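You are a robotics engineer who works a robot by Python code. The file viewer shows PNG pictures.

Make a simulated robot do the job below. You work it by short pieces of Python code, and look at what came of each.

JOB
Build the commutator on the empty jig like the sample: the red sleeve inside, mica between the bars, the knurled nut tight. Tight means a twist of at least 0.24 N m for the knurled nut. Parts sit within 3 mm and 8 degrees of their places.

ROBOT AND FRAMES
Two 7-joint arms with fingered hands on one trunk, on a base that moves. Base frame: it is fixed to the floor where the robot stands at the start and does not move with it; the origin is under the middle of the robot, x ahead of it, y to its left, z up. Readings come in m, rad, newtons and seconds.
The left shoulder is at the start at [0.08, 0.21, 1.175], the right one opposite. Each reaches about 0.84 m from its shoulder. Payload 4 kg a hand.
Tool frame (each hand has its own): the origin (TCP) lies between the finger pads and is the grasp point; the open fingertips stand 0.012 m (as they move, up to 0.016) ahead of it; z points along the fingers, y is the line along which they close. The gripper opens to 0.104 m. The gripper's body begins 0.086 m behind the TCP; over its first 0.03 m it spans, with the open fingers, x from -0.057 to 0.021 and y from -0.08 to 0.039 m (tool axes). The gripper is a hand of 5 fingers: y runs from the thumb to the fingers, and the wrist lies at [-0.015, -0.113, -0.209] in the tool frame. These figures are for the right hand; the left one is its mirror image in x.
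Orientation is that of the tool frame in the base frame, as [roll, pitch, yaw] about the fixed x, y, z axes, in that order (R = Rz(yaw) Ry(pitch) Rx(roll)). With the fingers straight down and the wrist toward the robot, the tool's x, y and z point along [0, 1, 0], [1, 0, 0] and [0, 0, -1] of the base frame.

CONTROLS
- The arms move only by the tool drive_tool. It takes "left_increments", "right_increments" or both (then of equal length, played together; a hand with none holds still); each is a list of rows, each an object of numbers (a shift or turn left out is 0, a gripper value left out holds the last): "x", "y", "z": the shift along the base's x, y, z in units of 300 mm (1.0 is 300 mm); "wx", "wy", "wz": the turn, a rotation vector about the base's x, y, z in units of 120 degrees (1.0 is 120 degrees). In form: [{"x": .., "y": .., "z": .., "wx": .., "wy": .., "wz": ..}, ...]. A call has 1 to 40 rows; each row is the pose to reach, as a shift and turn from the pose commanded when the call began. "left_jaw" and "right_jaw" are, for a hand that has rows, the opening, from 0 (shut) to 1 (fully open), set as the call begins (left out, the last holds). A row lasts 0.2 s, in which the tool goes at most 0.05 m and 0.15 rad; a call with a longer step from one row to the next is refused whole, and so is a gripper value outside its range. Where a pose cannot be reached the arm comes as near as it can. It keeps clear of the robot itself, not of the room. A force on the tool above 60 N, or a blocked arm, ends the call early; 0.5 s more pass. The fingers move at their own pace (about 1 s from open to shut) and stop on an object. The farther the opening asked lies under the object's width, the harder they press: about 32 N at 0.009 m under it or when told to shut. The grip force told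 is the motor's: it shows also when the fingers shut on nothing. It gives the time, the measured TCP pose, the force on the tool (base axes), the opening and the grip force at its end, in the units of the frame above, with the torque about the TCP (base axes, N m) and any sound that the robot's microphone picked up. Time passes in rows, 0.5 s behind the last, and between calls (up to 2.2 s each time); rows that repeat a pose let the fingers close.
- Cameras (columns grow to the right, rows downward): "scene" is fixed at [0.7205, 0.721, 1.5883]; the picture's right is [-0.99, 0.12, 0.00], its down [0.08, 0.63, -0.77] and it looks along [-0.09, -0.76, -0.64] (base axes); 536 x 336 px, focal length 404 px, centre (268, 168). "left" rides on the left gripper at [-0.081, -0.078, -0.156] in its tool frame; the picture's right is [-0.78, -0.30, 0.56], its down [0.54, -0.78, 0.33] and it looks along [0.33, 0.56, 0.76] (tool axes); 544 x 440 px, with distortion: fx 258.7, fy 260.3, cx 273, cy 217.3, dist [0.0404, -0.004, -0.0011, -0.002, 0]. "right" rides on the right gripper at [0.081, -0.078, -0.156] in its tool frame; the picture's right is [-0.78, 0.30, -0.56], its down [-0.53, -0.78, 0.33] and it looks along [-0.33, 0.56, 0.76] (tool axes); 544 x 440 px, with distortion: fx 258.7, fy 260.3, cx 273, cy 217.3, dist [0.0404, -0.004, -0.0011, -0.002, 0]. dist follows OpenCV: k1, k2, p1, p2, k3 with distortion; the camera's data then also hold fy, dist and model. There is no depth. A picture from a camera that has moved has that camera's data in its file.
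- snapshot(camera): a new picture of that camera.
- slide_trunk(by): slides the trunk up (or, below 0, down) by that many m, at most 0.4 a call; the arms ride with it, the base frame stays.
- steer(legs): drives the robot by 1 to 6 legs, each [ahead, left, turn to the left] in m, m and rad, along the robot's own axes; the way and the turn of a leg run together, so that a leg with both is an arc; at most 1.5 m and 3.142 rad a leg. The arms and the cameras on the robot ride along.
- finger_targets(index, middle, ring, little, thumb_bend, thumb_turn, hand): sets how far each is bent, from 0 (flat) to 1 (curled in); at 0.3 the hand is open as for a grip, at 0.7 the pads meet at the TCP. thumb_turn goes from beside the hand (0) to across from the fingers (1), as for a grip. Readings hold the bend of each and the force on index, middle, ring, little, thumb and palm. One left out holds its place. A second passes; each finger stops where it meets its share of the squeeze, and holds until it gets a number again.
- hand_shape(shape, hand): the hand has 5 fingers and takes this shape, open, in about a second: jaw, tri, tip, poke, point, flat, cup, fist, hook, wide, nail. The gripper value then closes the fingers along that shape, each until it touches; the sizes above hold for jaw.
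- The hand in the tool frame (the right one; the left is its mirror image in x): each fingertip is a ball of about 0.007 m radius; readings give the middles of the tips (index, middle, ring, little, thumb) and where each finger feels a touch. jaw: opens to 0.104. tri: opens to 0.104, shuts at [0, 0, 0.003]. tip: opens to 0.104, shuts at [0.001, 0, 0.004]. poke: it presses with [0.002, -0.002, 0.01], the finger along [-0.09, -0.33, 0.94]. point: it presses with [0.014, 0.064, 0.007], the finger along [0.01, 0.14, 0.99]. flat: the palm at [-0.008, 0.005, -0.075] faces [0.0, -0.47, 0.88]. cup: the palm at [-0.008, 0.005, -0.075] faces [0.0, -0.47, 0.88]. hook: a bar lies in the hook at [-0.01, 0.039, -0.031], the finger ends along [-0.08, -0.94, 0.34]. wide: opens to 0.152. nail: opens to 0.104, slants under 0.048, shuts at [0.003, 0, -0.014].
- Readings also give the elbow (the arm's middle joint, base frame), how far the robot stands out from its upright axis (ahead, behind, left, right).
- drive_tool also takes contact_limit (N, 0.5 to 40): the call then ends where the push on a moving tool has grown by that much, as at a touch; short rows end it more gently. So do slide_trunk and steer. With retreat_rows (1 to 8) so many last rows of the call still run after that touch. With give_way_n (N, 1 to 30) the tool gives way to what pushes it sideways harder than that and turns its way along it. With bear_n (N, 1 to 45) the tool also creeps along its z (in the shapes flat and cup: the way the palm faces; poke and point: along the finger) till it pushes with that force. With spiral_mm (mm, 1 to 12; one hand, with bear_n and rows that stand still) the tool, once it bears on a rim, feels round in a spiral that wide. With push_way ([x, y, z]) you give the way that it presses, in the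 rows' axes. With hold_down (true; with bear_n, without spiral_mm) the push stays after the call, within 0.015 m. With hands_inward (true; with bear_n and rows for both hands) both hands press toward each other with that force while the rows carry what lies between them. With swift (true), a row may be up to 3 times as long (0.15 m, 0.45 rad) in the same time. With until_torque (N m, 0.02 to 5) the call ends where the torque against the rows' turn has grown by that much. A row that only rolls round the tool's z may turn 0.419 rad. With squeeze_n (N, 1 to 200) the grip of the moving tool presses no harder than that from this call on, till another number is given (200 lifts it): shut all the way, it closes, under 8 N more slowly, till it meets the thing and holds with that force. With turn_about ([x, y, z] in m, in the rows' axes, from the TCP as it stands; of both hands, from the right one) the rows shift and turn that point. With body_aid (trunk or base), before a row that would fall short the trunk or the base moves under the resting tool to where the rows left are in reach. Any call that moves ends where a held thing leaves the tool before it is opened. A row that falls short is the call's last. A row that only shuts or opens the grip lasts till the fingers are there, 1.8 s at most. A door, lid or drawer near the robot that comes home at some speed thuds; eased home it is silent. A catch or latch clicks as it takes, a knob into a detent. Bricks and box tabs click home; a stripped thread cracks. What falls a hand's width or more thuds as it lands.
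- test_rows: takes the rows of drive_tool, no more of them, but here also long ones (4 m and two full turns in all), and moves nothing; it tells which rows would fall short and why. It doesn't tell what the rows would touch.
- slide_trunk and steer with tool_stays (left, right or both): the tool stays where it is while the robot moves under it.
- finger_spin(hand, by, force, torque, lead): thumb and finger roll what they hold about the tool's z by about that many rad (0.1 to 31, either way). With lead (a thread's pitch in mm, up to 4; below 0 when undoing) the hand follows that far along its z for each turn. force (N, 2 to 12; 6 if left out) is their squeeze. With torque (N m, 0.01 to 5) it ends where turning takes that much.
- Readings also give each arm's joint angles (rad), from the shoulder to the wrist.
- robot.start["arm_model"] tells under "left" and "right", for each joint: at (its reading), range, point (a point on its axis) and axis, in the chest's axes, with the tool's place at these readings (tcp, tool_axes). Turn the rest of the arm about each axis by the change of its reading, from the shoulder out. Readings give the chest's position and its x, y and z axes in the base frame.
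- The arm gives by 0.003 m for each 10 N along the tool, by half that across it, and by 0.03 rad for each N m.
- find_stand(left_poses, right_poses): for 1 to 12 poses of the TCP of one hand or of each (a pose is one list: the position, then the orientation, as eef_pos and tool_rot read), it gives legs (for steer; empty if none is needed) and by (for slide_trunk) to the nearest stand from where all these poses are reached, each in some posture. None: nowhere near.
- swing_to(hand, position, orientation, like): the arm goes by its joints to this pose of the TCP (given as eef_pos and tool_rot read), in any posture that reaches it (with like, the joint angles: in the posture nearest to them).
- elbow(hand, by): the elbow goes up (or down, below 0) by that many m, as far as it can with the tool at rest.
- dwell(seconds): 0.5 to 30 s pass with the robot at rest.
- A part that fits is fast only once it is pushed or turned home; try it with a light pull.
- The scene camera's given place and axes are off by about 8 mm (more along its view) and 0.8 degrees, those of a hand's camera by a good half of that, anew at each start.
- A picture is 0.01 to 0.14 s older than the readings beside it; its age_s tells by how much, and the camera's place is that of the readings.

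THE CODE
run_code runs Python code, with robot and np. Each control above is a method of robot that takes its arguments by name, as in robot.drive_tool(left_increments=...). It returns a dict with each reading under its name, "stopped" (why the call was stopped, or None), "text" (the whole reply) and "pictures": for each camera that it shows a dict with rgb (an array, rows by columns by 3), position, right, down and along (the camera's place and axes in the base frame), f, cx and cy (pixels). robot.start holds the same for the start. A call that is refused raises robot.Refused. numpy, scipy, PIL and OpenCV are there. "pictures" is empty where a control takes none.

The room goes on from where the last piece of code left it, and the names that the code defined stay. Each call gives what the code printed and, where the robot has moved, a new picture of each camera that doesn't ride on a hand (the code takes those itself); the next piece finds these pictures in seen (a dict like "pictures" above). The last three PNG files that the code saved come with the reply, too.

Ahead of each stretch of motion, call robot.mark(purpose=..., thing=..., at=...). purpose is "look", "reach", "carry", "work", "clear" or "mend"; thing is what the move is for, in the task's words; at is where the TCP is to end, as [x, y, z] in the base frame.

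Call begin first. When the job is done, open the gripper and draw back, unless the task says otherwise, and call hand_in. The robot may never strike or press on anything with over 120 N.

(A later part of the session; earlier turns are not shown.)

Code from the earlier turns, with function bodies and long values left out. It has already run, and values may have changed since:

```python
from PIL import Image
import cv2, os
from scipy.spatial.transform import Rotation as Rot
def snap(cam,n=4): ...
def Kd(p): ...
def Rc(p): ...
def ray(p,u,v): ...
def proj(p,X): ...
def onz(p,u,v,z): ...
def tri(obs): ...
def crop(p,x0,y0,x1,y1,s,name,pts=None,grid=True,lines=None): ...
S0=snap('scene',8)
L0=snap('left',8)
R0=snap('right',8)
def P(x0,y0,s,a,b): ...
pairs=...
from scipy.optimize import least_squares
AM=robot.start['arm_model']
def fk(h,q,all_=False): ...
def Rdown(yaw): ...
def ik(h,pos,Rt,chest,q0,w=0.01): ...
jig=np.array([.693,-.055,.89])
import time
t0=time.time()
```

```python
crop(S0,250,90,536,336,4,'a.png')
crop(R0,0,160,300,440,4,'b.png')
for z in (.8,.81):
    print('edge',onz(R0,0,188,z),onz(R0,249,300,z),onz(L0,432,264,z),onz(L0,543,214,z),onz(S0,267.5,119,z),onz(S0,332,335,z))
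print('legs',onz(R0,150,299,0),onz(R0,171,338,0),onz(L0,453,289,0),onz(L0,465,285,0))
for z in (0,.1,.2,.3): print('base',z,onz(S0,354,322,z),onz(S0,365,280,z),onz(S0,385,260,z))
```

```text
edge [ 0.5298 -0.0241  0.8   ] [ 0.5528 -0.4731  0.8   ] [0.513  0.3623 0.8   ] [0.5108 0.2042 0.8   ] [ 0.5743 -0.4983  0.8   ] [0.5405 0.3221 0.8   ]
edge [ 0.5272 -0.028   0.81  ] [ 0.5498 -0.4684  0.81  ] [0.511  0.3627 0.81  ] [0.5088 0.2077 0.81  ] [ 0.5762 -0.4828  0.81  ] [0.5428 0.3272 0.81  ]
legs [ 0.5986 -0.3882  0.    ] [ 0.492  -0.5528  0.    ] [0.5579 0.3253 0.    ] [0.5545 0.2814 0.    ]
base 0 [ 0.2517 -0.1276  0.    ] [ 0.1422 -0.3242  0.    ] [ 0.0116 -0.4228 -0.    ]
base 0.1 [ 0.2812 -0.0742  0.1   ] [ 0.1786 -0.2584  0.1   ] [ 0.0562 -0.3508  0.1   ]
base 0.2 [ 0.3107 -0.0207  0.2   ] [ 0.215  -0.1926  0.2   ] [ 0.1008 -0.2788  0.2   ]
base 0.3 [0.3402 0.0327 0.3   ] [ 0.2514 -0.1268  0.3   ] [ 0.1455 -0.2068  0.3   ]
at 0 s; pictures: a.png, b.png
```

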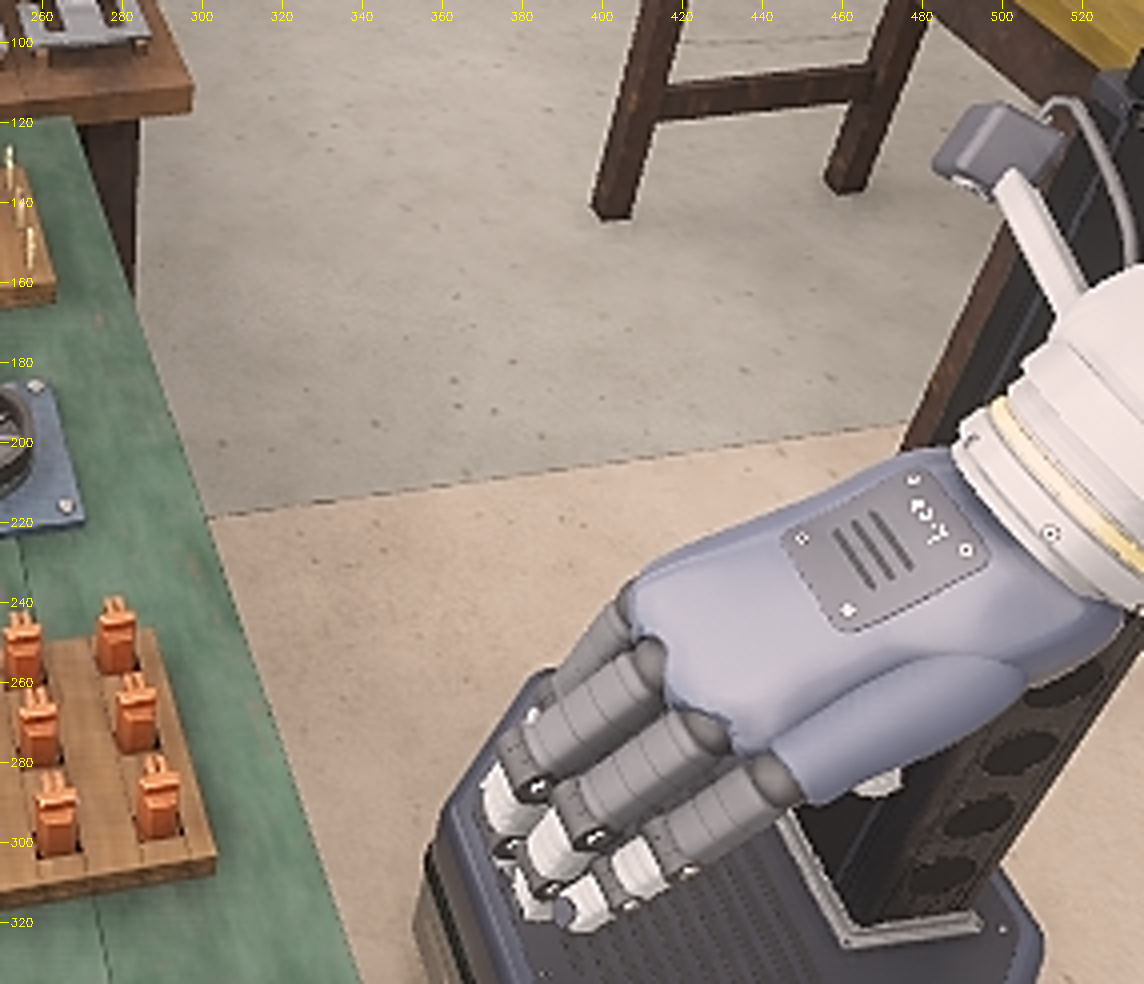

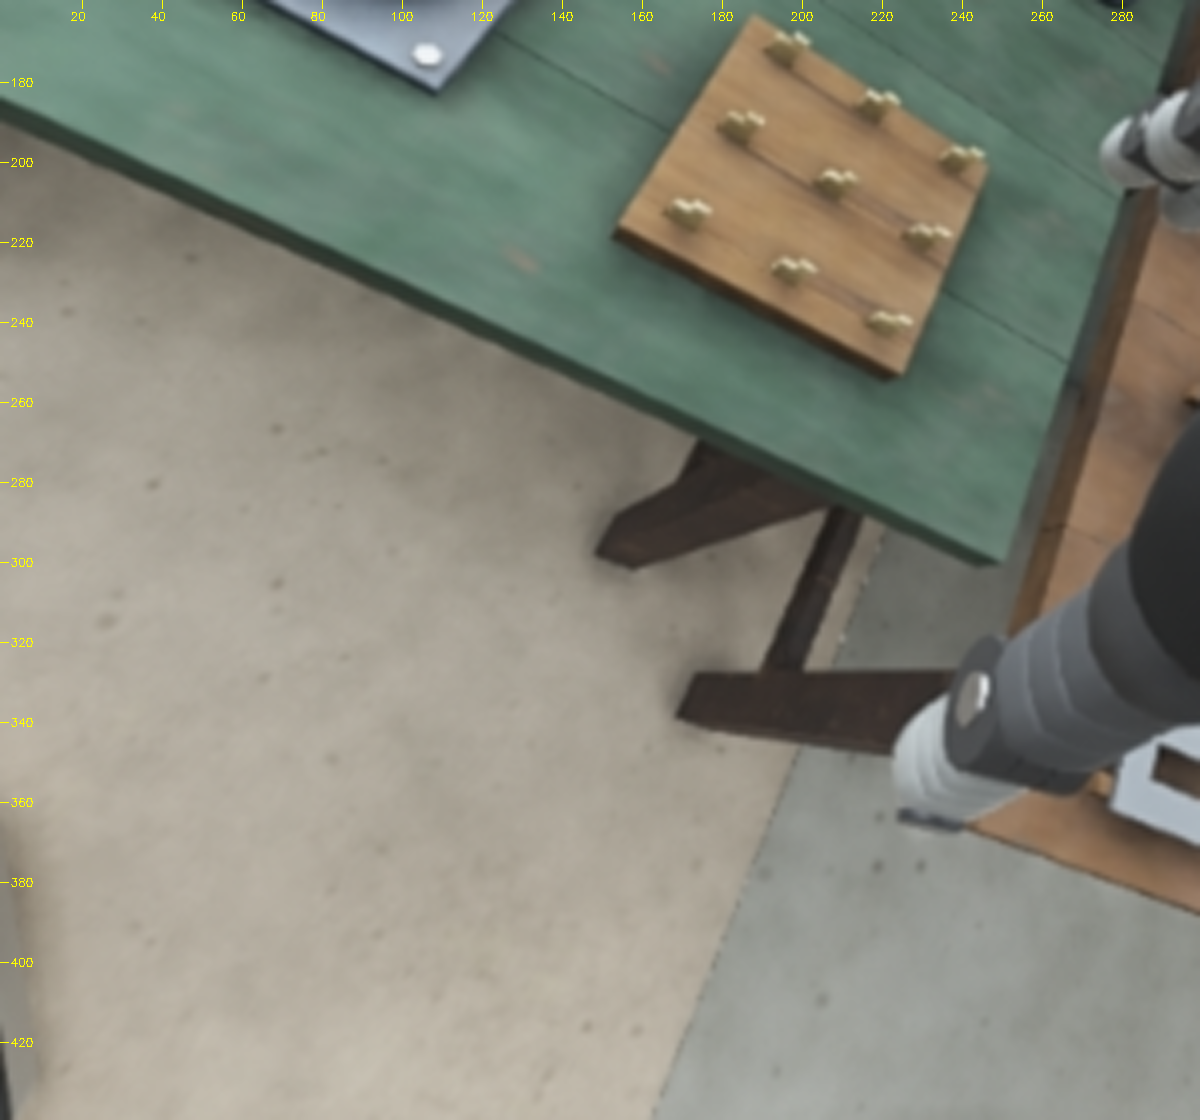

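```python
def rv(a,t):
    K=np.array([[0,-a[2],a[1]],[a[2],0,-a[0]],[-a[1],a[0],0]]); return np.eye(3)+np.sin(t)*K+(1-np.cos(t))*K@K
AMn={h:dict(p=np.array(AM[h]['point']),a=np.array([np.array(a)/np.linalg.norm(a) for a in AM[h]['axis']]),at=np.array(AM[h]['at']),tcp=np.array(AM[h]['tcp']),A=np.array(AM[h]['tool_axes']).T,lo=np.array(AM[h]['range'])[:,0]+.04,hi=np.array(AM[h]['range'])[:,1]-.04) for h in AM}
def fkj(h,q):
    m=AMn[h]; Rm=np.eye(3); t=np.zeros(3); P_=[];Ax=[]
    for i in range(7):
        p=m['p'][i]; P_.append(Rm@p+t); Ax.append(Rm@m['a'][i])
        Ri=rv(m['a'][i],q[i]-m['at'][i]); t=t+Rm@(p-Ri@p); Rm=Rm@Ri
    T=Rm@m['tcp']+t; P_=np.array(P_);Ax=np.array(Ax)
    return T,Rm@m['A'],np.vstack([np.cross(Ax,T-P_).T,Ax.T*.2]),P_
def ik(h,pos,Rt,chest,q0,it=40):
    m=AMn[h]; q=np.clip(q0,m['lo'],m['hi'])
    for k in range(it):
        T,A,J,_=fkj(h,q); e=np.r_[pos-chest-T,.2*cv2.Rodrigues(Rt@A.T)[0][:,0]]
        if np.linalg.norm(e)<2e-4: break
        W=np.ones(7)
        for _ in range(2):
            Jw=J*W; dq=W*(Jw.T@np.linalg.solve(Jw@Jw.T+1e-4*np.eye(6),e))
            W=W*~(((q+dq)>m['hi'])&(q>m['hi']-1e-3)|((q+dq)<m['lo'])&(q<m['lo']+1e-3))
        n=np.abs(dq).max(); q=np.clip(q+dq*min(1,.3/(n+1e-9)),m['lo'],m['hi'])
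    return q,np.linalg.norm(e[:3]),np.linalg.norm(e[3:])/.2
t0=time.time()
for adv,side,up in ((.22,0,.05),(.28,0,0),(.28,0,.1),(.28,0,.2),(.28,-.08,.1),(.33,0,.15),(.33,-.08,.15)):
  for h in ('left','right'):
    chest=np.array([adv,side,1.175+up]); q=np.array(AM[h]['at'])
    T,A=fk(h,q); 
    for s in np.linspace(0,1,6)[1:]: q,e,er=ik(h,(T+chest)*(1-s)+jig*s,Rdown(0),chest,q)
    q00=q; out=[]
    for sg in (1,-1):
        q=q00; last=0; ql=q
        for y in range(10,271,10):
            q,e,er=ik(h,jig,Rdown(sg*y),chest,q)
            if e>.001 or er>.01: break
            last=sg*y; ql=q
        out.append((last,list(np.round(ql,1))))
    print(adv,side,up,h,np.round(q00,1),out[0][0],np.array(out[0][1]),out[1][0],np.array(out[1][1]))
print(time.time()-t0)
```

```text
0.22 0 0.05 left [ 0.1  1.1 -1.6  1.6  0.5 -1.5  1.5] 130 [-0.6  1.4 -2.4  0.1  2.3 -2.   3. ] -190 [-0.5  1.4 -1.6  0.1  1.9 -1.9 -2.7]
0.22 0 0.05 right [ 0.5  0.8 -1.4  1.8  0.2 -1.5  1.1] 210 [-0.1  1.4 -1.7  0.7  1.7 -2.  -2.9] -110 [-0.1  1.4 -1.7  1.   1.4 -2.   3. ]
0.28 0 0 left [ 0.1  1.2 -1.6  1.8  0.6 -1.7  1.6] 100 [-0.5  1.8 -2.4  1.   2.2 -1.7  3. ] -230 [-0.4  1.5 -1.9  0.8  1.9 -2.  -2.9]
0.28 0 0 right [ 0.5  0.9 -1.5  2.1  0.3 -1.7  1.2] 240 [-0.   1.5 -1.8  1.2  1.8 -2.  -3. ] -80 [ 0.   1.5 -1.8  1.5  1.4 -2.   2.9]
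0.28 0 0.1 left [ 0.1  0.9 -1.6  1.7  0.2 -1.6  1.6] 100 [-0.4  1.2 -1.5  0.8  1.2 -2.   3. ] -220 [-0.4  1.3 -1.9  0.5  1.9 -1.8 -2.9]
0.28 0 0.1 right [ 0.8  0.5 -1.7  1.9 -0.  -1.5  1.1] 230 [-0.   1.3 -1.9  1.   1.7 -1.8 -2.9] -170 [-0.9  1.2  1.6  1.  -1.4 -2.   2.9]
0.28 0 0.2 left [ 0.1  0.6 -1.6  1.4 -0.  -1.3  1.5] 120 [-0.7  1.1 -0.6  0.1  0.4 -1.8  2.9] -180 [-0.5  1.1 -2.5  0.1 -0.3  1.6  0.5]
0.28 0 0.2 right [ 1.1  0.3 -1.9  1.6 -0.3 -1.1  1. ] 220 [-0.2  1.2 -2.   0.7  1.8 -1.6 -3. ] -90 [ 1.8 -0.8 -1.8  1.  -1.4 -1.5  1.9]
0.28 -0.08 0.1 left [ 0.5  0.8 -1.8  1.8  0.1 -1.5  1.4] 90 [-0.1  1.2 -1.7  1.2  1.1 -2.   2.9] -230 [-0.2  1.4 -2.   0.9  1.8 -1.8 -2.9]
0.28 -0.08 0.1 right [ 0.3  0.7 -1.6  1.7  0.1 -1.6  1.4] 230 [-0.3  1.3 -1.9  0.7  1.7 -1.8 -2.9] -90 [-0.3  1.2 -1.6  1.   1.1 -2.   2.9]
0.33 0 0.15 left [ 0.2  0.6 -1.7  1.6 -0.  -1.5  1.5] 90 [-0.4  1.  -1.4  0.9  0.9 -2.   3. ] -270 [-0.7  1.5 -2.5  0.9 -1.1  1.4 -0.1]
0.33 0 0.15 right [ 1.1  0.4 -2.2  1.9 -0.2 -1.4  1.1] 270 [-0.4  1.6 -2.5  1.3 -1.3  1.3 -0. ] -120 [ 1.8 -0.8 -1.8  1.2 -1.3 -1.9  2.2]
0.33 -0.08 0.15 left [ 0.8  0.5 -2.   1.8 -0.2 -1.4  1.3] 170 [-1.1  1.   1.6  1.  -1.2 -1.9  3. ] -270 [-0.4  1.6 -2.5  1.3 -1.2  1.3 -0. ]
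0.33 -0.08 0.15 right [ 0.4  0.5 -1.7  1.7 -0.1 -1.5  1.4] 270 [-0.6  1.5 -2.5  1.1 -1.1  1.4 -0.1] -150 [-1.1  1.   1.3  0.8 -1.1 -2.   2.9]
2.2869558334350586
at 0 s; pictures: none, as the robot has not moved
```

```python
robot.mark(purpose='reach',thing='red sleeve',at=[0.76,0.42,1.155])
r=robot.steer(legs=[[0.27,-0.04,0]])
print(r['text'])
ST=r
S1=snap('scene',6);L1=snap('left',6);R1=snap('right',6)
crop(L1,0,0,544,440,2,'a.png');crop(R1,0,0,544,440,2,'b.png')
```

```text
t: 2.6
left_eef_pos: [0.7531, 0.4266, 1.1535]
left_tool_rot: [-3.139, 0.003, 1.581]
left_ft_force: [-0.2, -0.3, -0.5]
left_torque: [0.0, 0.0, -0.05]
left_opening: 0.1035
left_grasp_force: 0.1
left_shape: jaw
left_bend: [0.3, 0.3, 0.3, 0.3, 0.3, 0.97]
left_finger forces: [0.1, 0.0, 0.0, 0.0, 0.0, 0.1]
left_fingertips: [[-0.0062, 0.058, 0.0032], [0.0112, 0.0596, 0.0039], [0.0277, 0.0599, 0.0], [0.0436, 0.0572, -0.0193], [-0.0002, -0.0597, 0.0022]]
left_joint angles: [1.29, 1.576, -0.829, 1.381, 1.388, -1.653, 0.024]
left_elbow: [0.4146, 0.467, 1.1607]
right_eef_pos: [0.7439, -0.3432, 1.1636]
right_tool_rot: [-3.137, 0.001, 1.58]
right_ft_force: [0.3, 0.5, 0.3]
right_torque: [0.02, -0.01, 0.0]
right_opening: 0.1034
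right_grasp_force: 0.1
right_shape: jaw
right_bend: [0.3, 0.3, 0.3, 0.3, 0.3, 0.97]
right_finger forces: [0.0, 0.0, 0.1, 0.1, 0.0, 0.0]
right_fingertips: [[0.0054, 0.0584, 0.0027], [-0.0111, 0.0593, 0.004], [-0.0287, 0.0587, -0.0005], [-0.0432, 0.0566, -0.0184], [-0.0001, -0.0591, 0.002]]
right_joint angles: [0.929, 1.452, -0.585, 1.733, 1.127, -2.012, 0.429]
right_elbow: [0.5231, -0.4861, 1.1214]
trunk travel left (down, up): [-0.55, 0.29]
robot x, y, heading: [0.2732, -0.0442, 0.009]
stands out: [0.564, 0.27, 0.557, 0.528]
chest position: [0.2729, -0.037, 1.1757]
chest axes: [[0.9999, 0.0096, -0.0032], [-0.0096, 1.0, -0.0003], [0.0032, 0.0003, 1.0]]
at 3 s; pictures: scene, a.png, b.png
```

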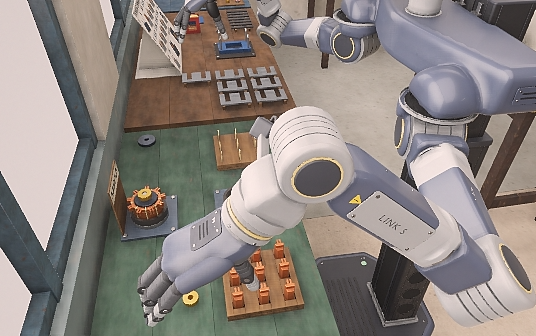

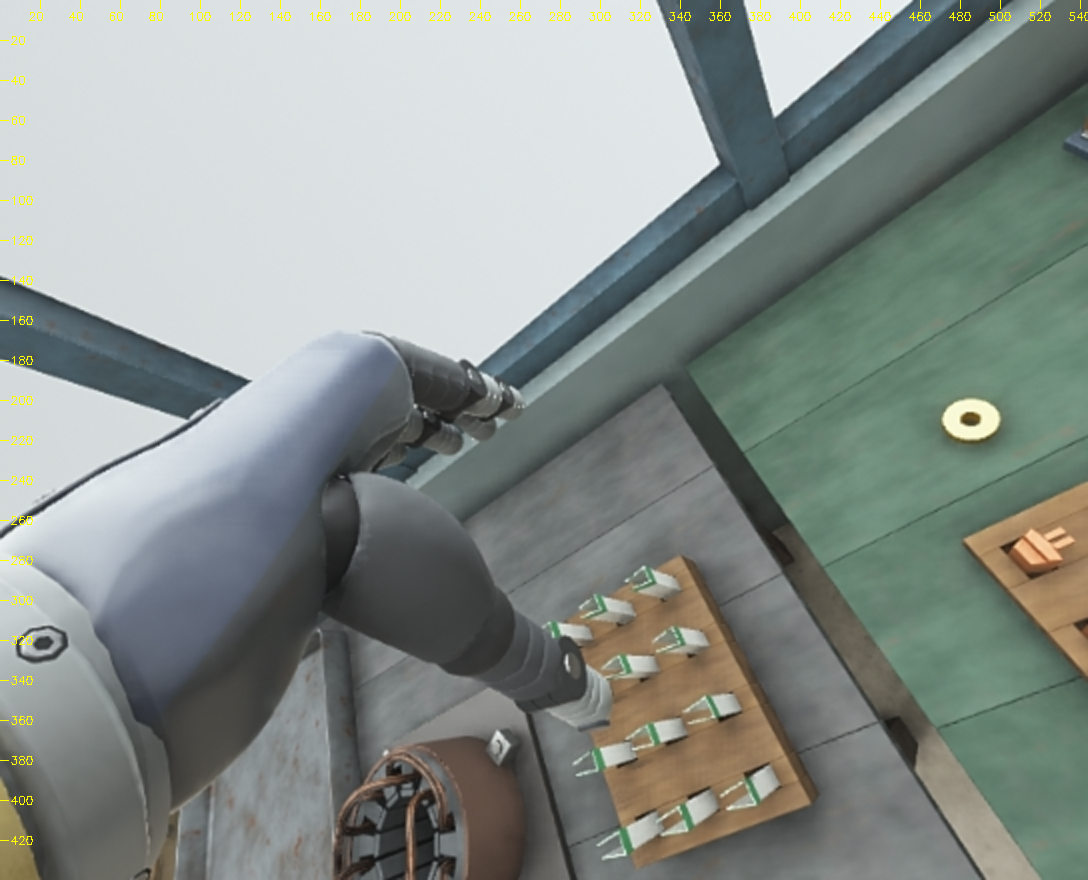

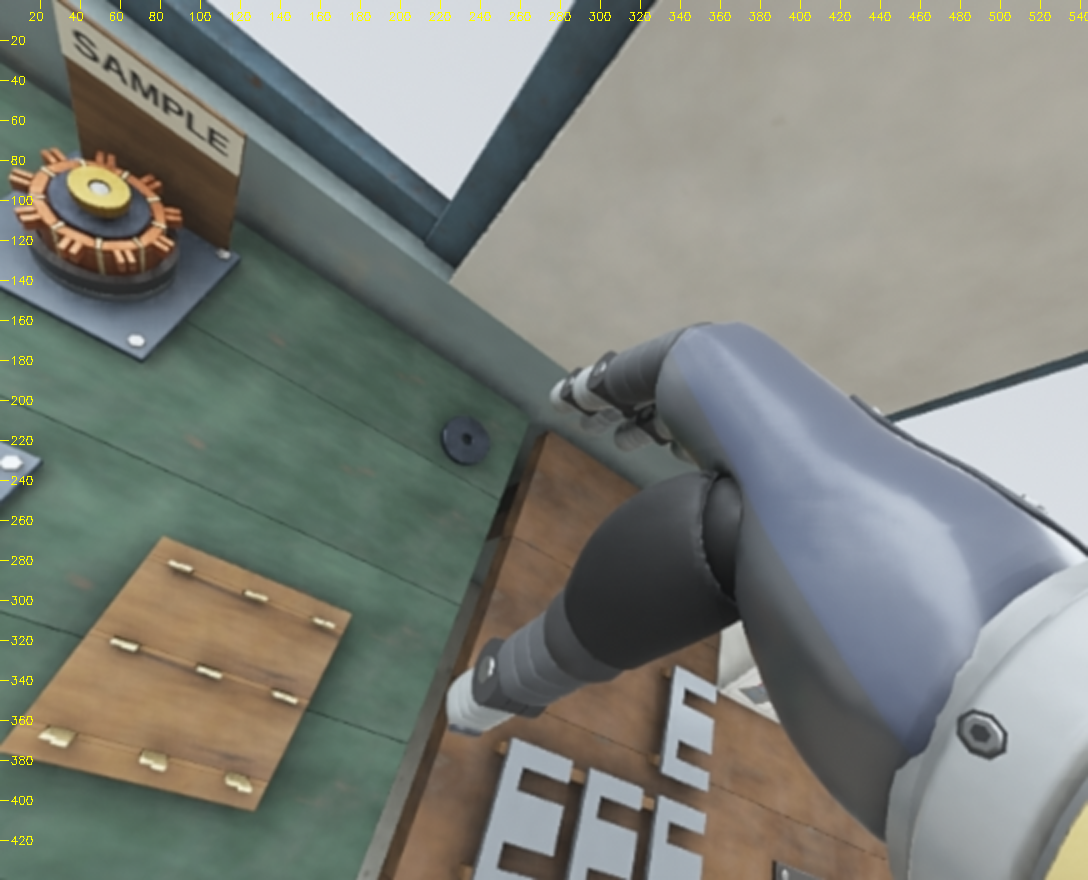

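```python
crop(R1,0,55,130,185,8,'a.png');crop(R1,0,260,185,410,6,'b.png');crop(L1,455,185,544,345,7,'c.png')
```

```text
at 3 s; pictures: a.png, b.png, c.png
```

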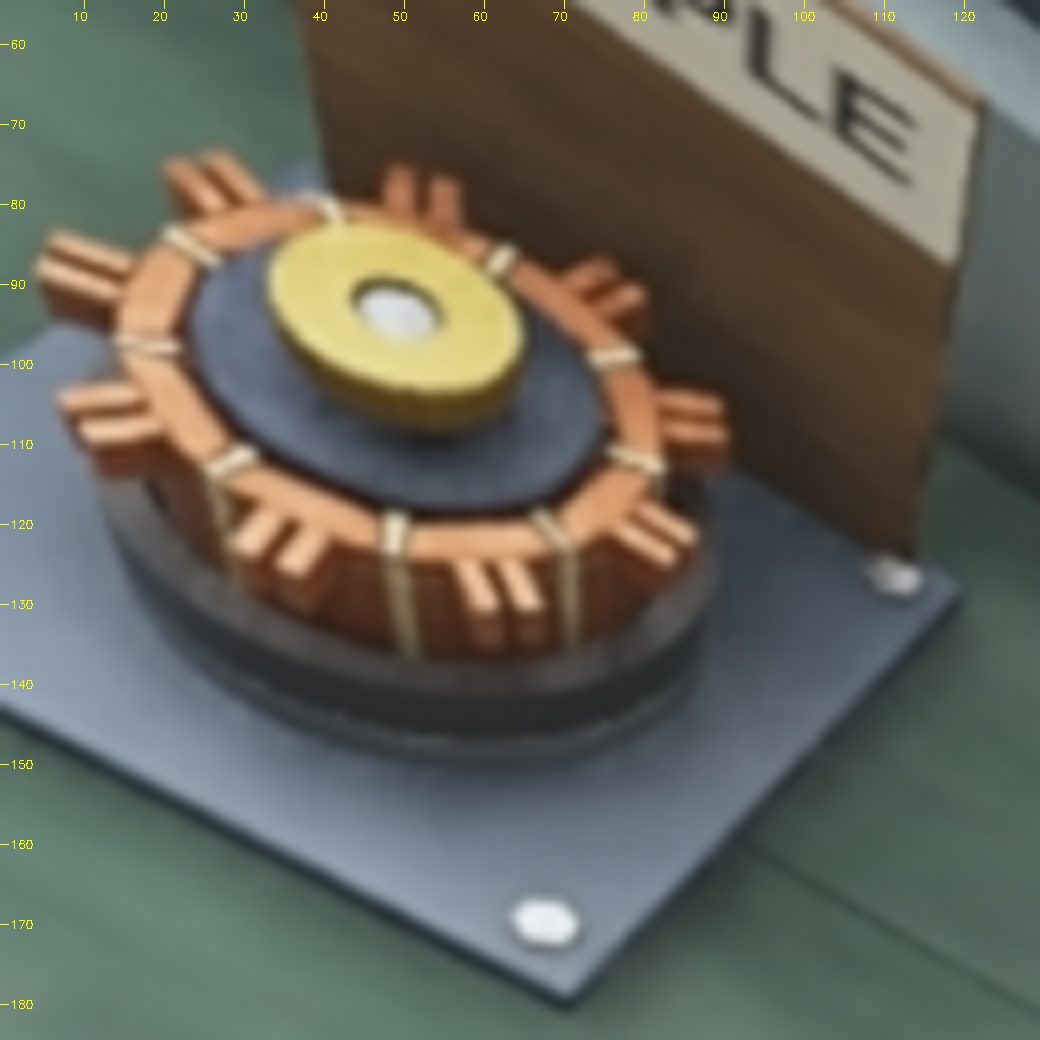

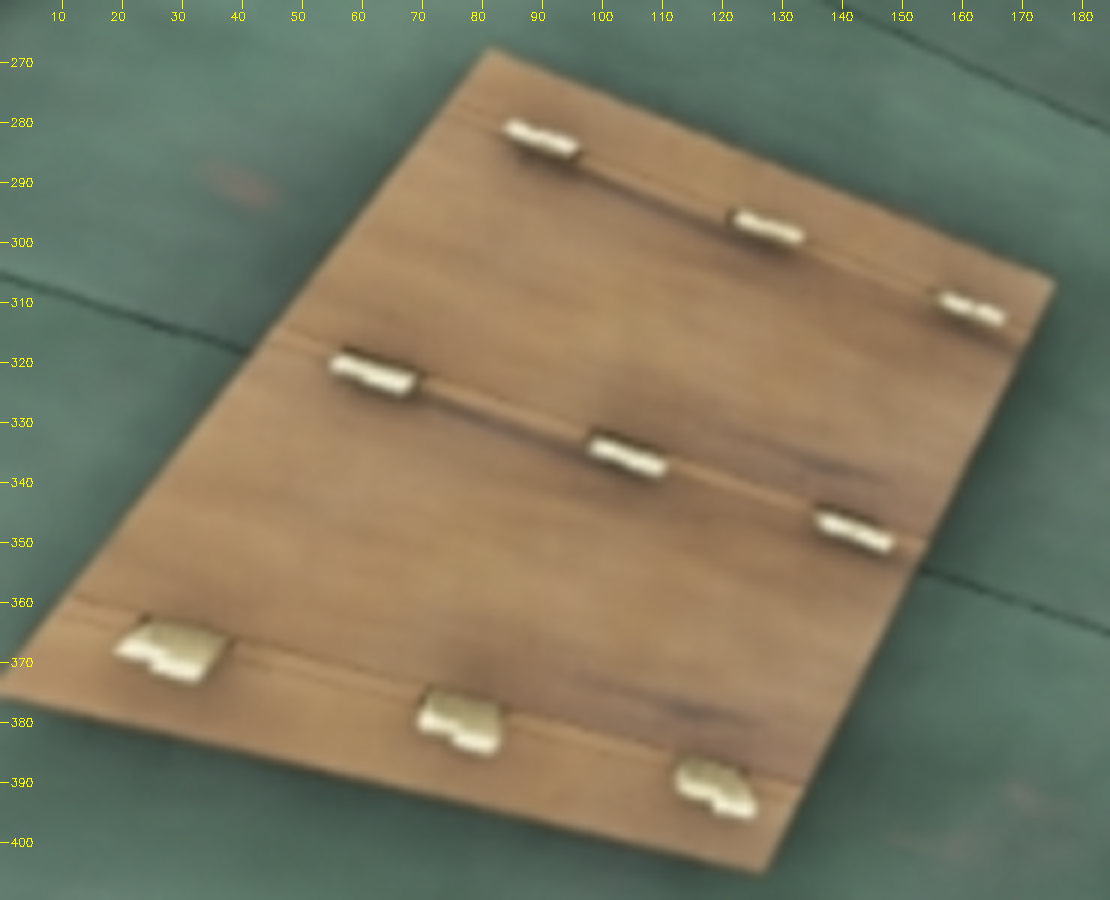

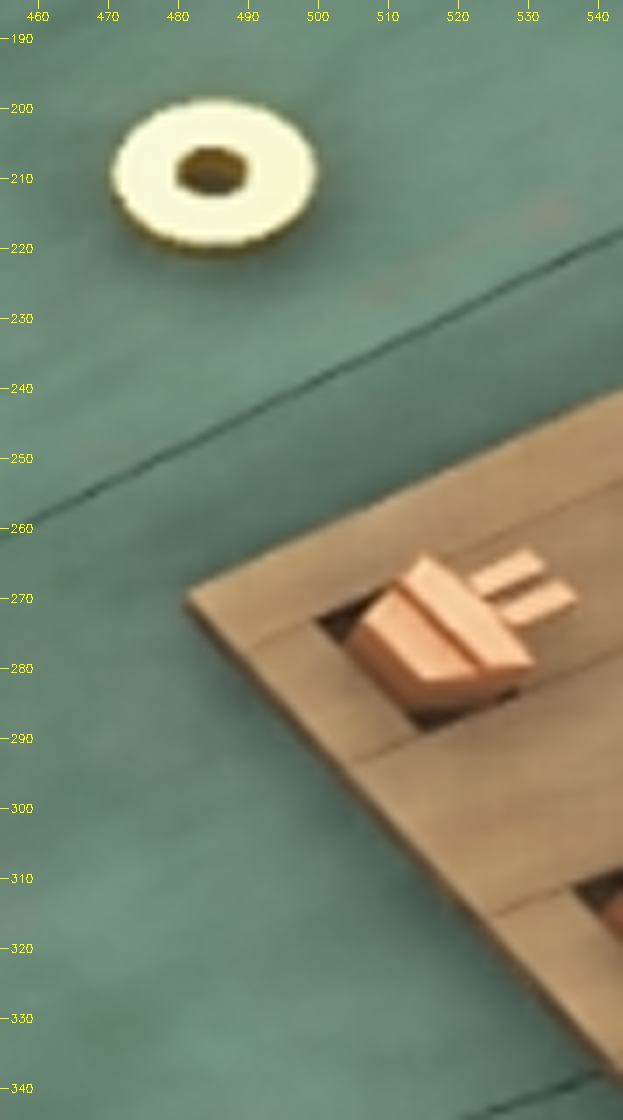

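```python
KF={}
def pose(h,st=None):
    st=st or ST
    return np.array(st[h+'_eef_pos']),Rot.from_euler('xyz',st[h+'_tool_rot']).as_matrix()
def yaw_of(Rm): return np.degrees(np.arctan2(Rm[1,1],Rm[0,1]))
YAW={'left':0.,'right':0.}
def cur_yaw(h):
    y=yaw_of(pose(h)[1]); return y+360*np.round((YAW[h]-y)/360)
def key(name,cam,n=6):
    p=snap(cam,n); p['cam']=cam
    if cam!='scene':
        p['T'],p['R']=pose(cam); p['tips']=np.array(ST[cam+'_fingertips'])
    KF[name]=p; return p
def mkrows(h,wps,n=None,vmax=.04,wmax=.13):
    """wps: list of (pos,yaw); smooth path through them, tool straight down at the end"""
    p0,R0_=pose(h); y0=cur_yaw(h)
    pts=np.array([np.r_[p0,y0]]+[np.r_[p,y] for p,y in wps])
    seg=np.maximum(np.linalg.norm(np.diff(pts[:,:3],axis=0),axis=1)/vmax,np.abs(np.radians(np.diff(pts[:,3])))/wmax)+1e-6
    s=np.r_[0,np.cumsum(seg)]
    from scipy.interpolate import PchipInterpolator
    f=PchipInterpolator(s,pts) if len(pts)>2 else (lambda t:pts[0]+(pts[1]-pts[0])*t/s[-1])
    N=n or max(2,int(np.ceil(s[-1]*1.15))+1)
    while True:
        u=np.arange(1,N+1)/N; a=min(.5,2./N)
        g=np.where(u<a,u*u/(2*a),np.where(u>1-a,1-a-(1-u)**2/(2*a),u-a/2))/(1-a)
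        Q=np.array([f(t*s[-1]) for t in g]); D=np.diff(np.vstack([pts[0],Q]),axis=0)
        if np.linalg.norm(D[:,:3],axis=1).max()<.048 and np.abs(np.radians(D[:,3])).max()<.143: break
        N+=1
    tilt=Rot.from_matrix(Rdown(y0)@R0_.T).as_rotvec()
    rows=[]
    for q,gg in zip(Q,g):
        Rr=Rot.from_rotvec([0,0,np.radians(q[3]-y0)])*Rot.from_rotvec(tilt*gg)
        w=Rr.as_rotvec()/np.radians(120); d=(q[:3]-p0)/.3
        rows.append(dict(x=float(d[0]),y=float(d[1]),z=float(d[2]),wx=float(w[0]),wy=float(w[1]),wz=float(w[2])))
    return rows
def brief(h,r=None):
    r=r or ST
    p,Rm=pose(h,r)
    print(h[0],'t',r['t'],'p',p,'yaw %.1f'%cur_yaw(h),'tz',Rm[:2,2],'F',r[h+'_ft_force'],'M',r[h+'_torque'],'op',r[h+'_opening'],'gf',r[h+'_grasp_force'],'ff',r[h+'_finger forces'],'q',np.round(r[h+'_joint angles'],2),'stop',r['stopped'])
    known=set(robot.start.keys())
    for l in r['text'].split('\n'):
        if l.split(':')[0] not in known: print('   >',l)
def go(left=None,right=None,ljaw=None,rjaw=None,vmax=.04,n=None,quiet=False,**kw):
    global ST
    W={h:w for h,w in (('left',left),('right',right)) if w is not None}
    N=max(len(mkrows(h,w,n=n,vmax=vmax)) for h,w in W.items())
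    a={h+'_increments':mkrows(h,w,n=N,vmax=vmax) for h,w in W.items()}
    if ljaw is not None: a['left_jaw']=ljaw
    if rjaw is not None: a['right_jaw']=rjaw
    ST=robot.drive_tool(**a,**kw)
    for h,w in W.items():
        YAW[h]=w[-1][1]
        if not quiet: brief(h)
    return ST
for nm,p,c,st in (('L0',L0,'left',robot.start),('R0',R0,'right',robot.start),('L1',L1,'left',ST),('R1',R1,'right',ST)):
    p['cam']=c; p['T'],p['R']=pose(c,st); p['tips']=np.array(st[c+'_fingertips']); KF[nm]=p
    print(nm,p['R'].T@(p['position']-p['T']),(p['R'].T@Rc(p)).T.ravel())
S0['cam']='scene';KF['S0']=S0
rows=mkrows('left',[([.70,.25,1.0],0)])
print(robot.test_rows(left_increments=rows)['text'])
robot.mark(purpose='reach',thing='red sleeve',at=[.70,.25,1.0])
ST=robot.hand_shape(shape='tri',hand='left'); print(ST['left_fingertips'],ST['left_bend'])
go(left=[([.70,.25,1.0],0)],ljaw=.68)
print(ST['left_fingertips'])
L2=key('L2','left'); crop(L2,0,0,544,440,2,'a.png'); crop(L2,350,190,544,400,5,'b.png')
```

```text
L0 [-0.0802 -0.0768 -0.1559] [-0.7752 -0.2965  0.5578  0.5351 -0.7774  0.3305  0.3357  0.5547  0.7614]
R0 [ 0.081  -0.0767 -0.1555] [-0.7761  0.2971 -0.5563 -0.5354 -0.7766  0.3322 -0.3333  0.5556  0.7617]
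L1 [-0.0799 -0.0784 -0.1561] [-0.775  -0.2963  0.5582  0.5356 -0.7767  0.3314  0.3354  0.5558  0.7607]
R1 [ 0.0819 -0.0777 -0.1553] [-0.7775  0.2955 -0.5552 -0.5341 -0.7763  0.3348 -0.332   0.5568  0.7614]
every row is in reach
left fingertips at the last pose, as now bent (base frame): [[0.755, 0.245, 0.998], [0.756, 0.262, 0.997], [0.757, 0.279, 1.002], [0.754, 0.294, 1.021], [0.638, 0.251, 0.999]]
[[-0.0095, 0.0587, 0.0031], [0.01, 0.059, 0.0039], [0.025, -0.007, -0.051], [0.0363, -0.0096, -0.055], [-0.0002, -0.0597, 0.0022]] [0.31, 0.3, 0.92, 0.92, 0.3, 0.97]
l t 6.1 p [0.6993 0.2495 0.9982] yaw 0.2 tz [-0.0026  0.002 ] F [0.2, -0.5, -0.3] M [0.01, 0.0, -0.02] op 0.0713 gf 0.0 ff [0.0, 0.0, 0.0, 0.1, 0.0, 0.0] q [ 1.31  1.18 -1.18  2.13  1.02 -1.57  0.59] stop None
   > left joints allow a turn about the tool's z of: [2.793, -1.396]
[[-0.0084, 0.0415, 0.0041], [0.0087, 0.0419, 0.0037], [0.0255, -0.0069, -0.0546], [0.0359, -0.0085, -0.062], [0.0, -0.0435, 0.0024]]
at 6 s; pictures: scene, a.png, b.png
```

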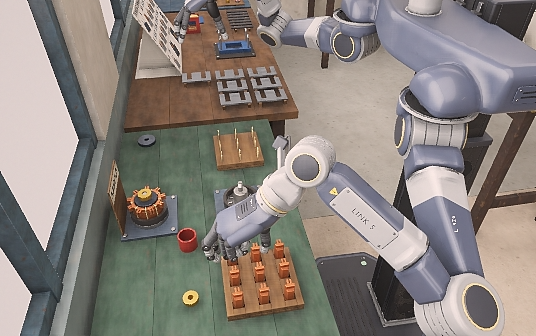

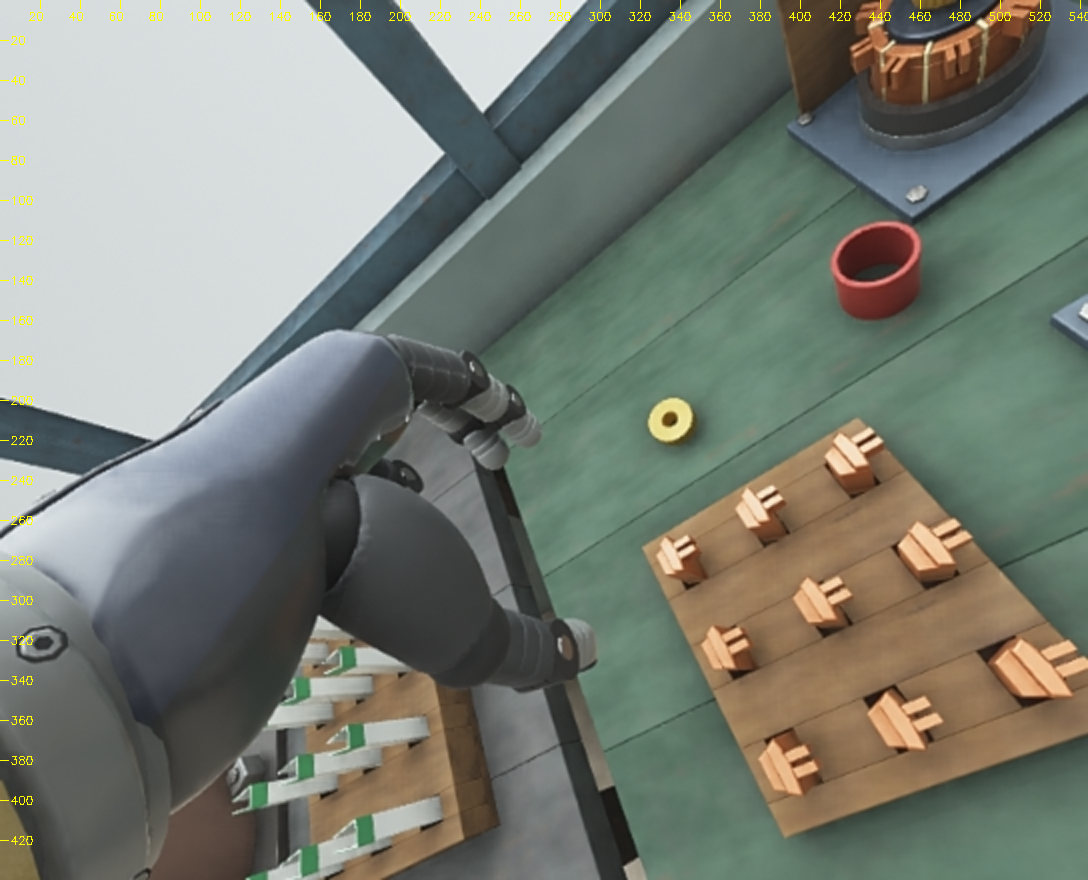

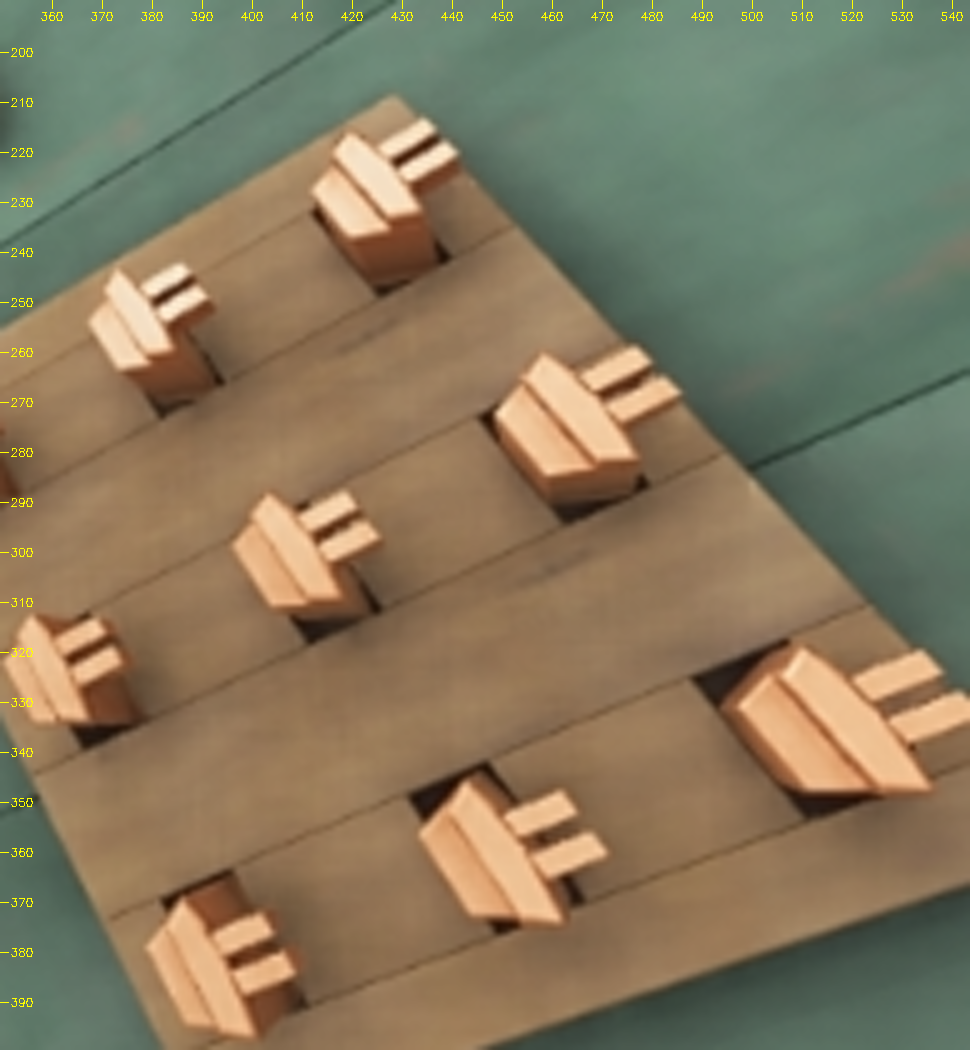

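```python
robot.mark(purpose='reach',thing='red sleeve',at=[.77,.06,.95])
go(left=[([.77,.06,.95],0)])
L3=key('L3','left'); crop(L3,0,0,544,440,2,'a.png'); crop(L3,400,220,544,400,6,'b.png')
for nm in ('L2','L3'):
    p=KF[nm];print(nm,p['R'].T@(p['position']-p['T']),(p['R'].T@Rc(p)).T.ravel())
```

```text
l t 7.9 p [0.7699 0.0591 0.9514] yaw -0.2 tz [0.0006 0.006 ] F [0.3, 0.5, 0.9] M [0.0, -0.04, 0.0] op 0.0713 gf 0.1 ff [0.0, 0.0, 0.0, 0.1, 0.1, 0.0] q [ 0.58  1.21 -1.34  1.88  0.68 -1.61  1.09] stop None
   > left joints allow a turn about the tool's z of: [3.665, -2.094]
L2 [-0.0801 -0.078  -0.1571] [-0.7767 -0.2958  0.5561  0.5344 -0.7768  0.3331  0.3335  0.5559  0.7614]
L3 [-0.0806 -0.0783 -0.1567] [-0.7765 -0.2973  0.5556  0.5357 -0.7758  0.3336  0.3318  0.5566  0.7616]
at 8 s; pictures: scene, a.png, b.png
```

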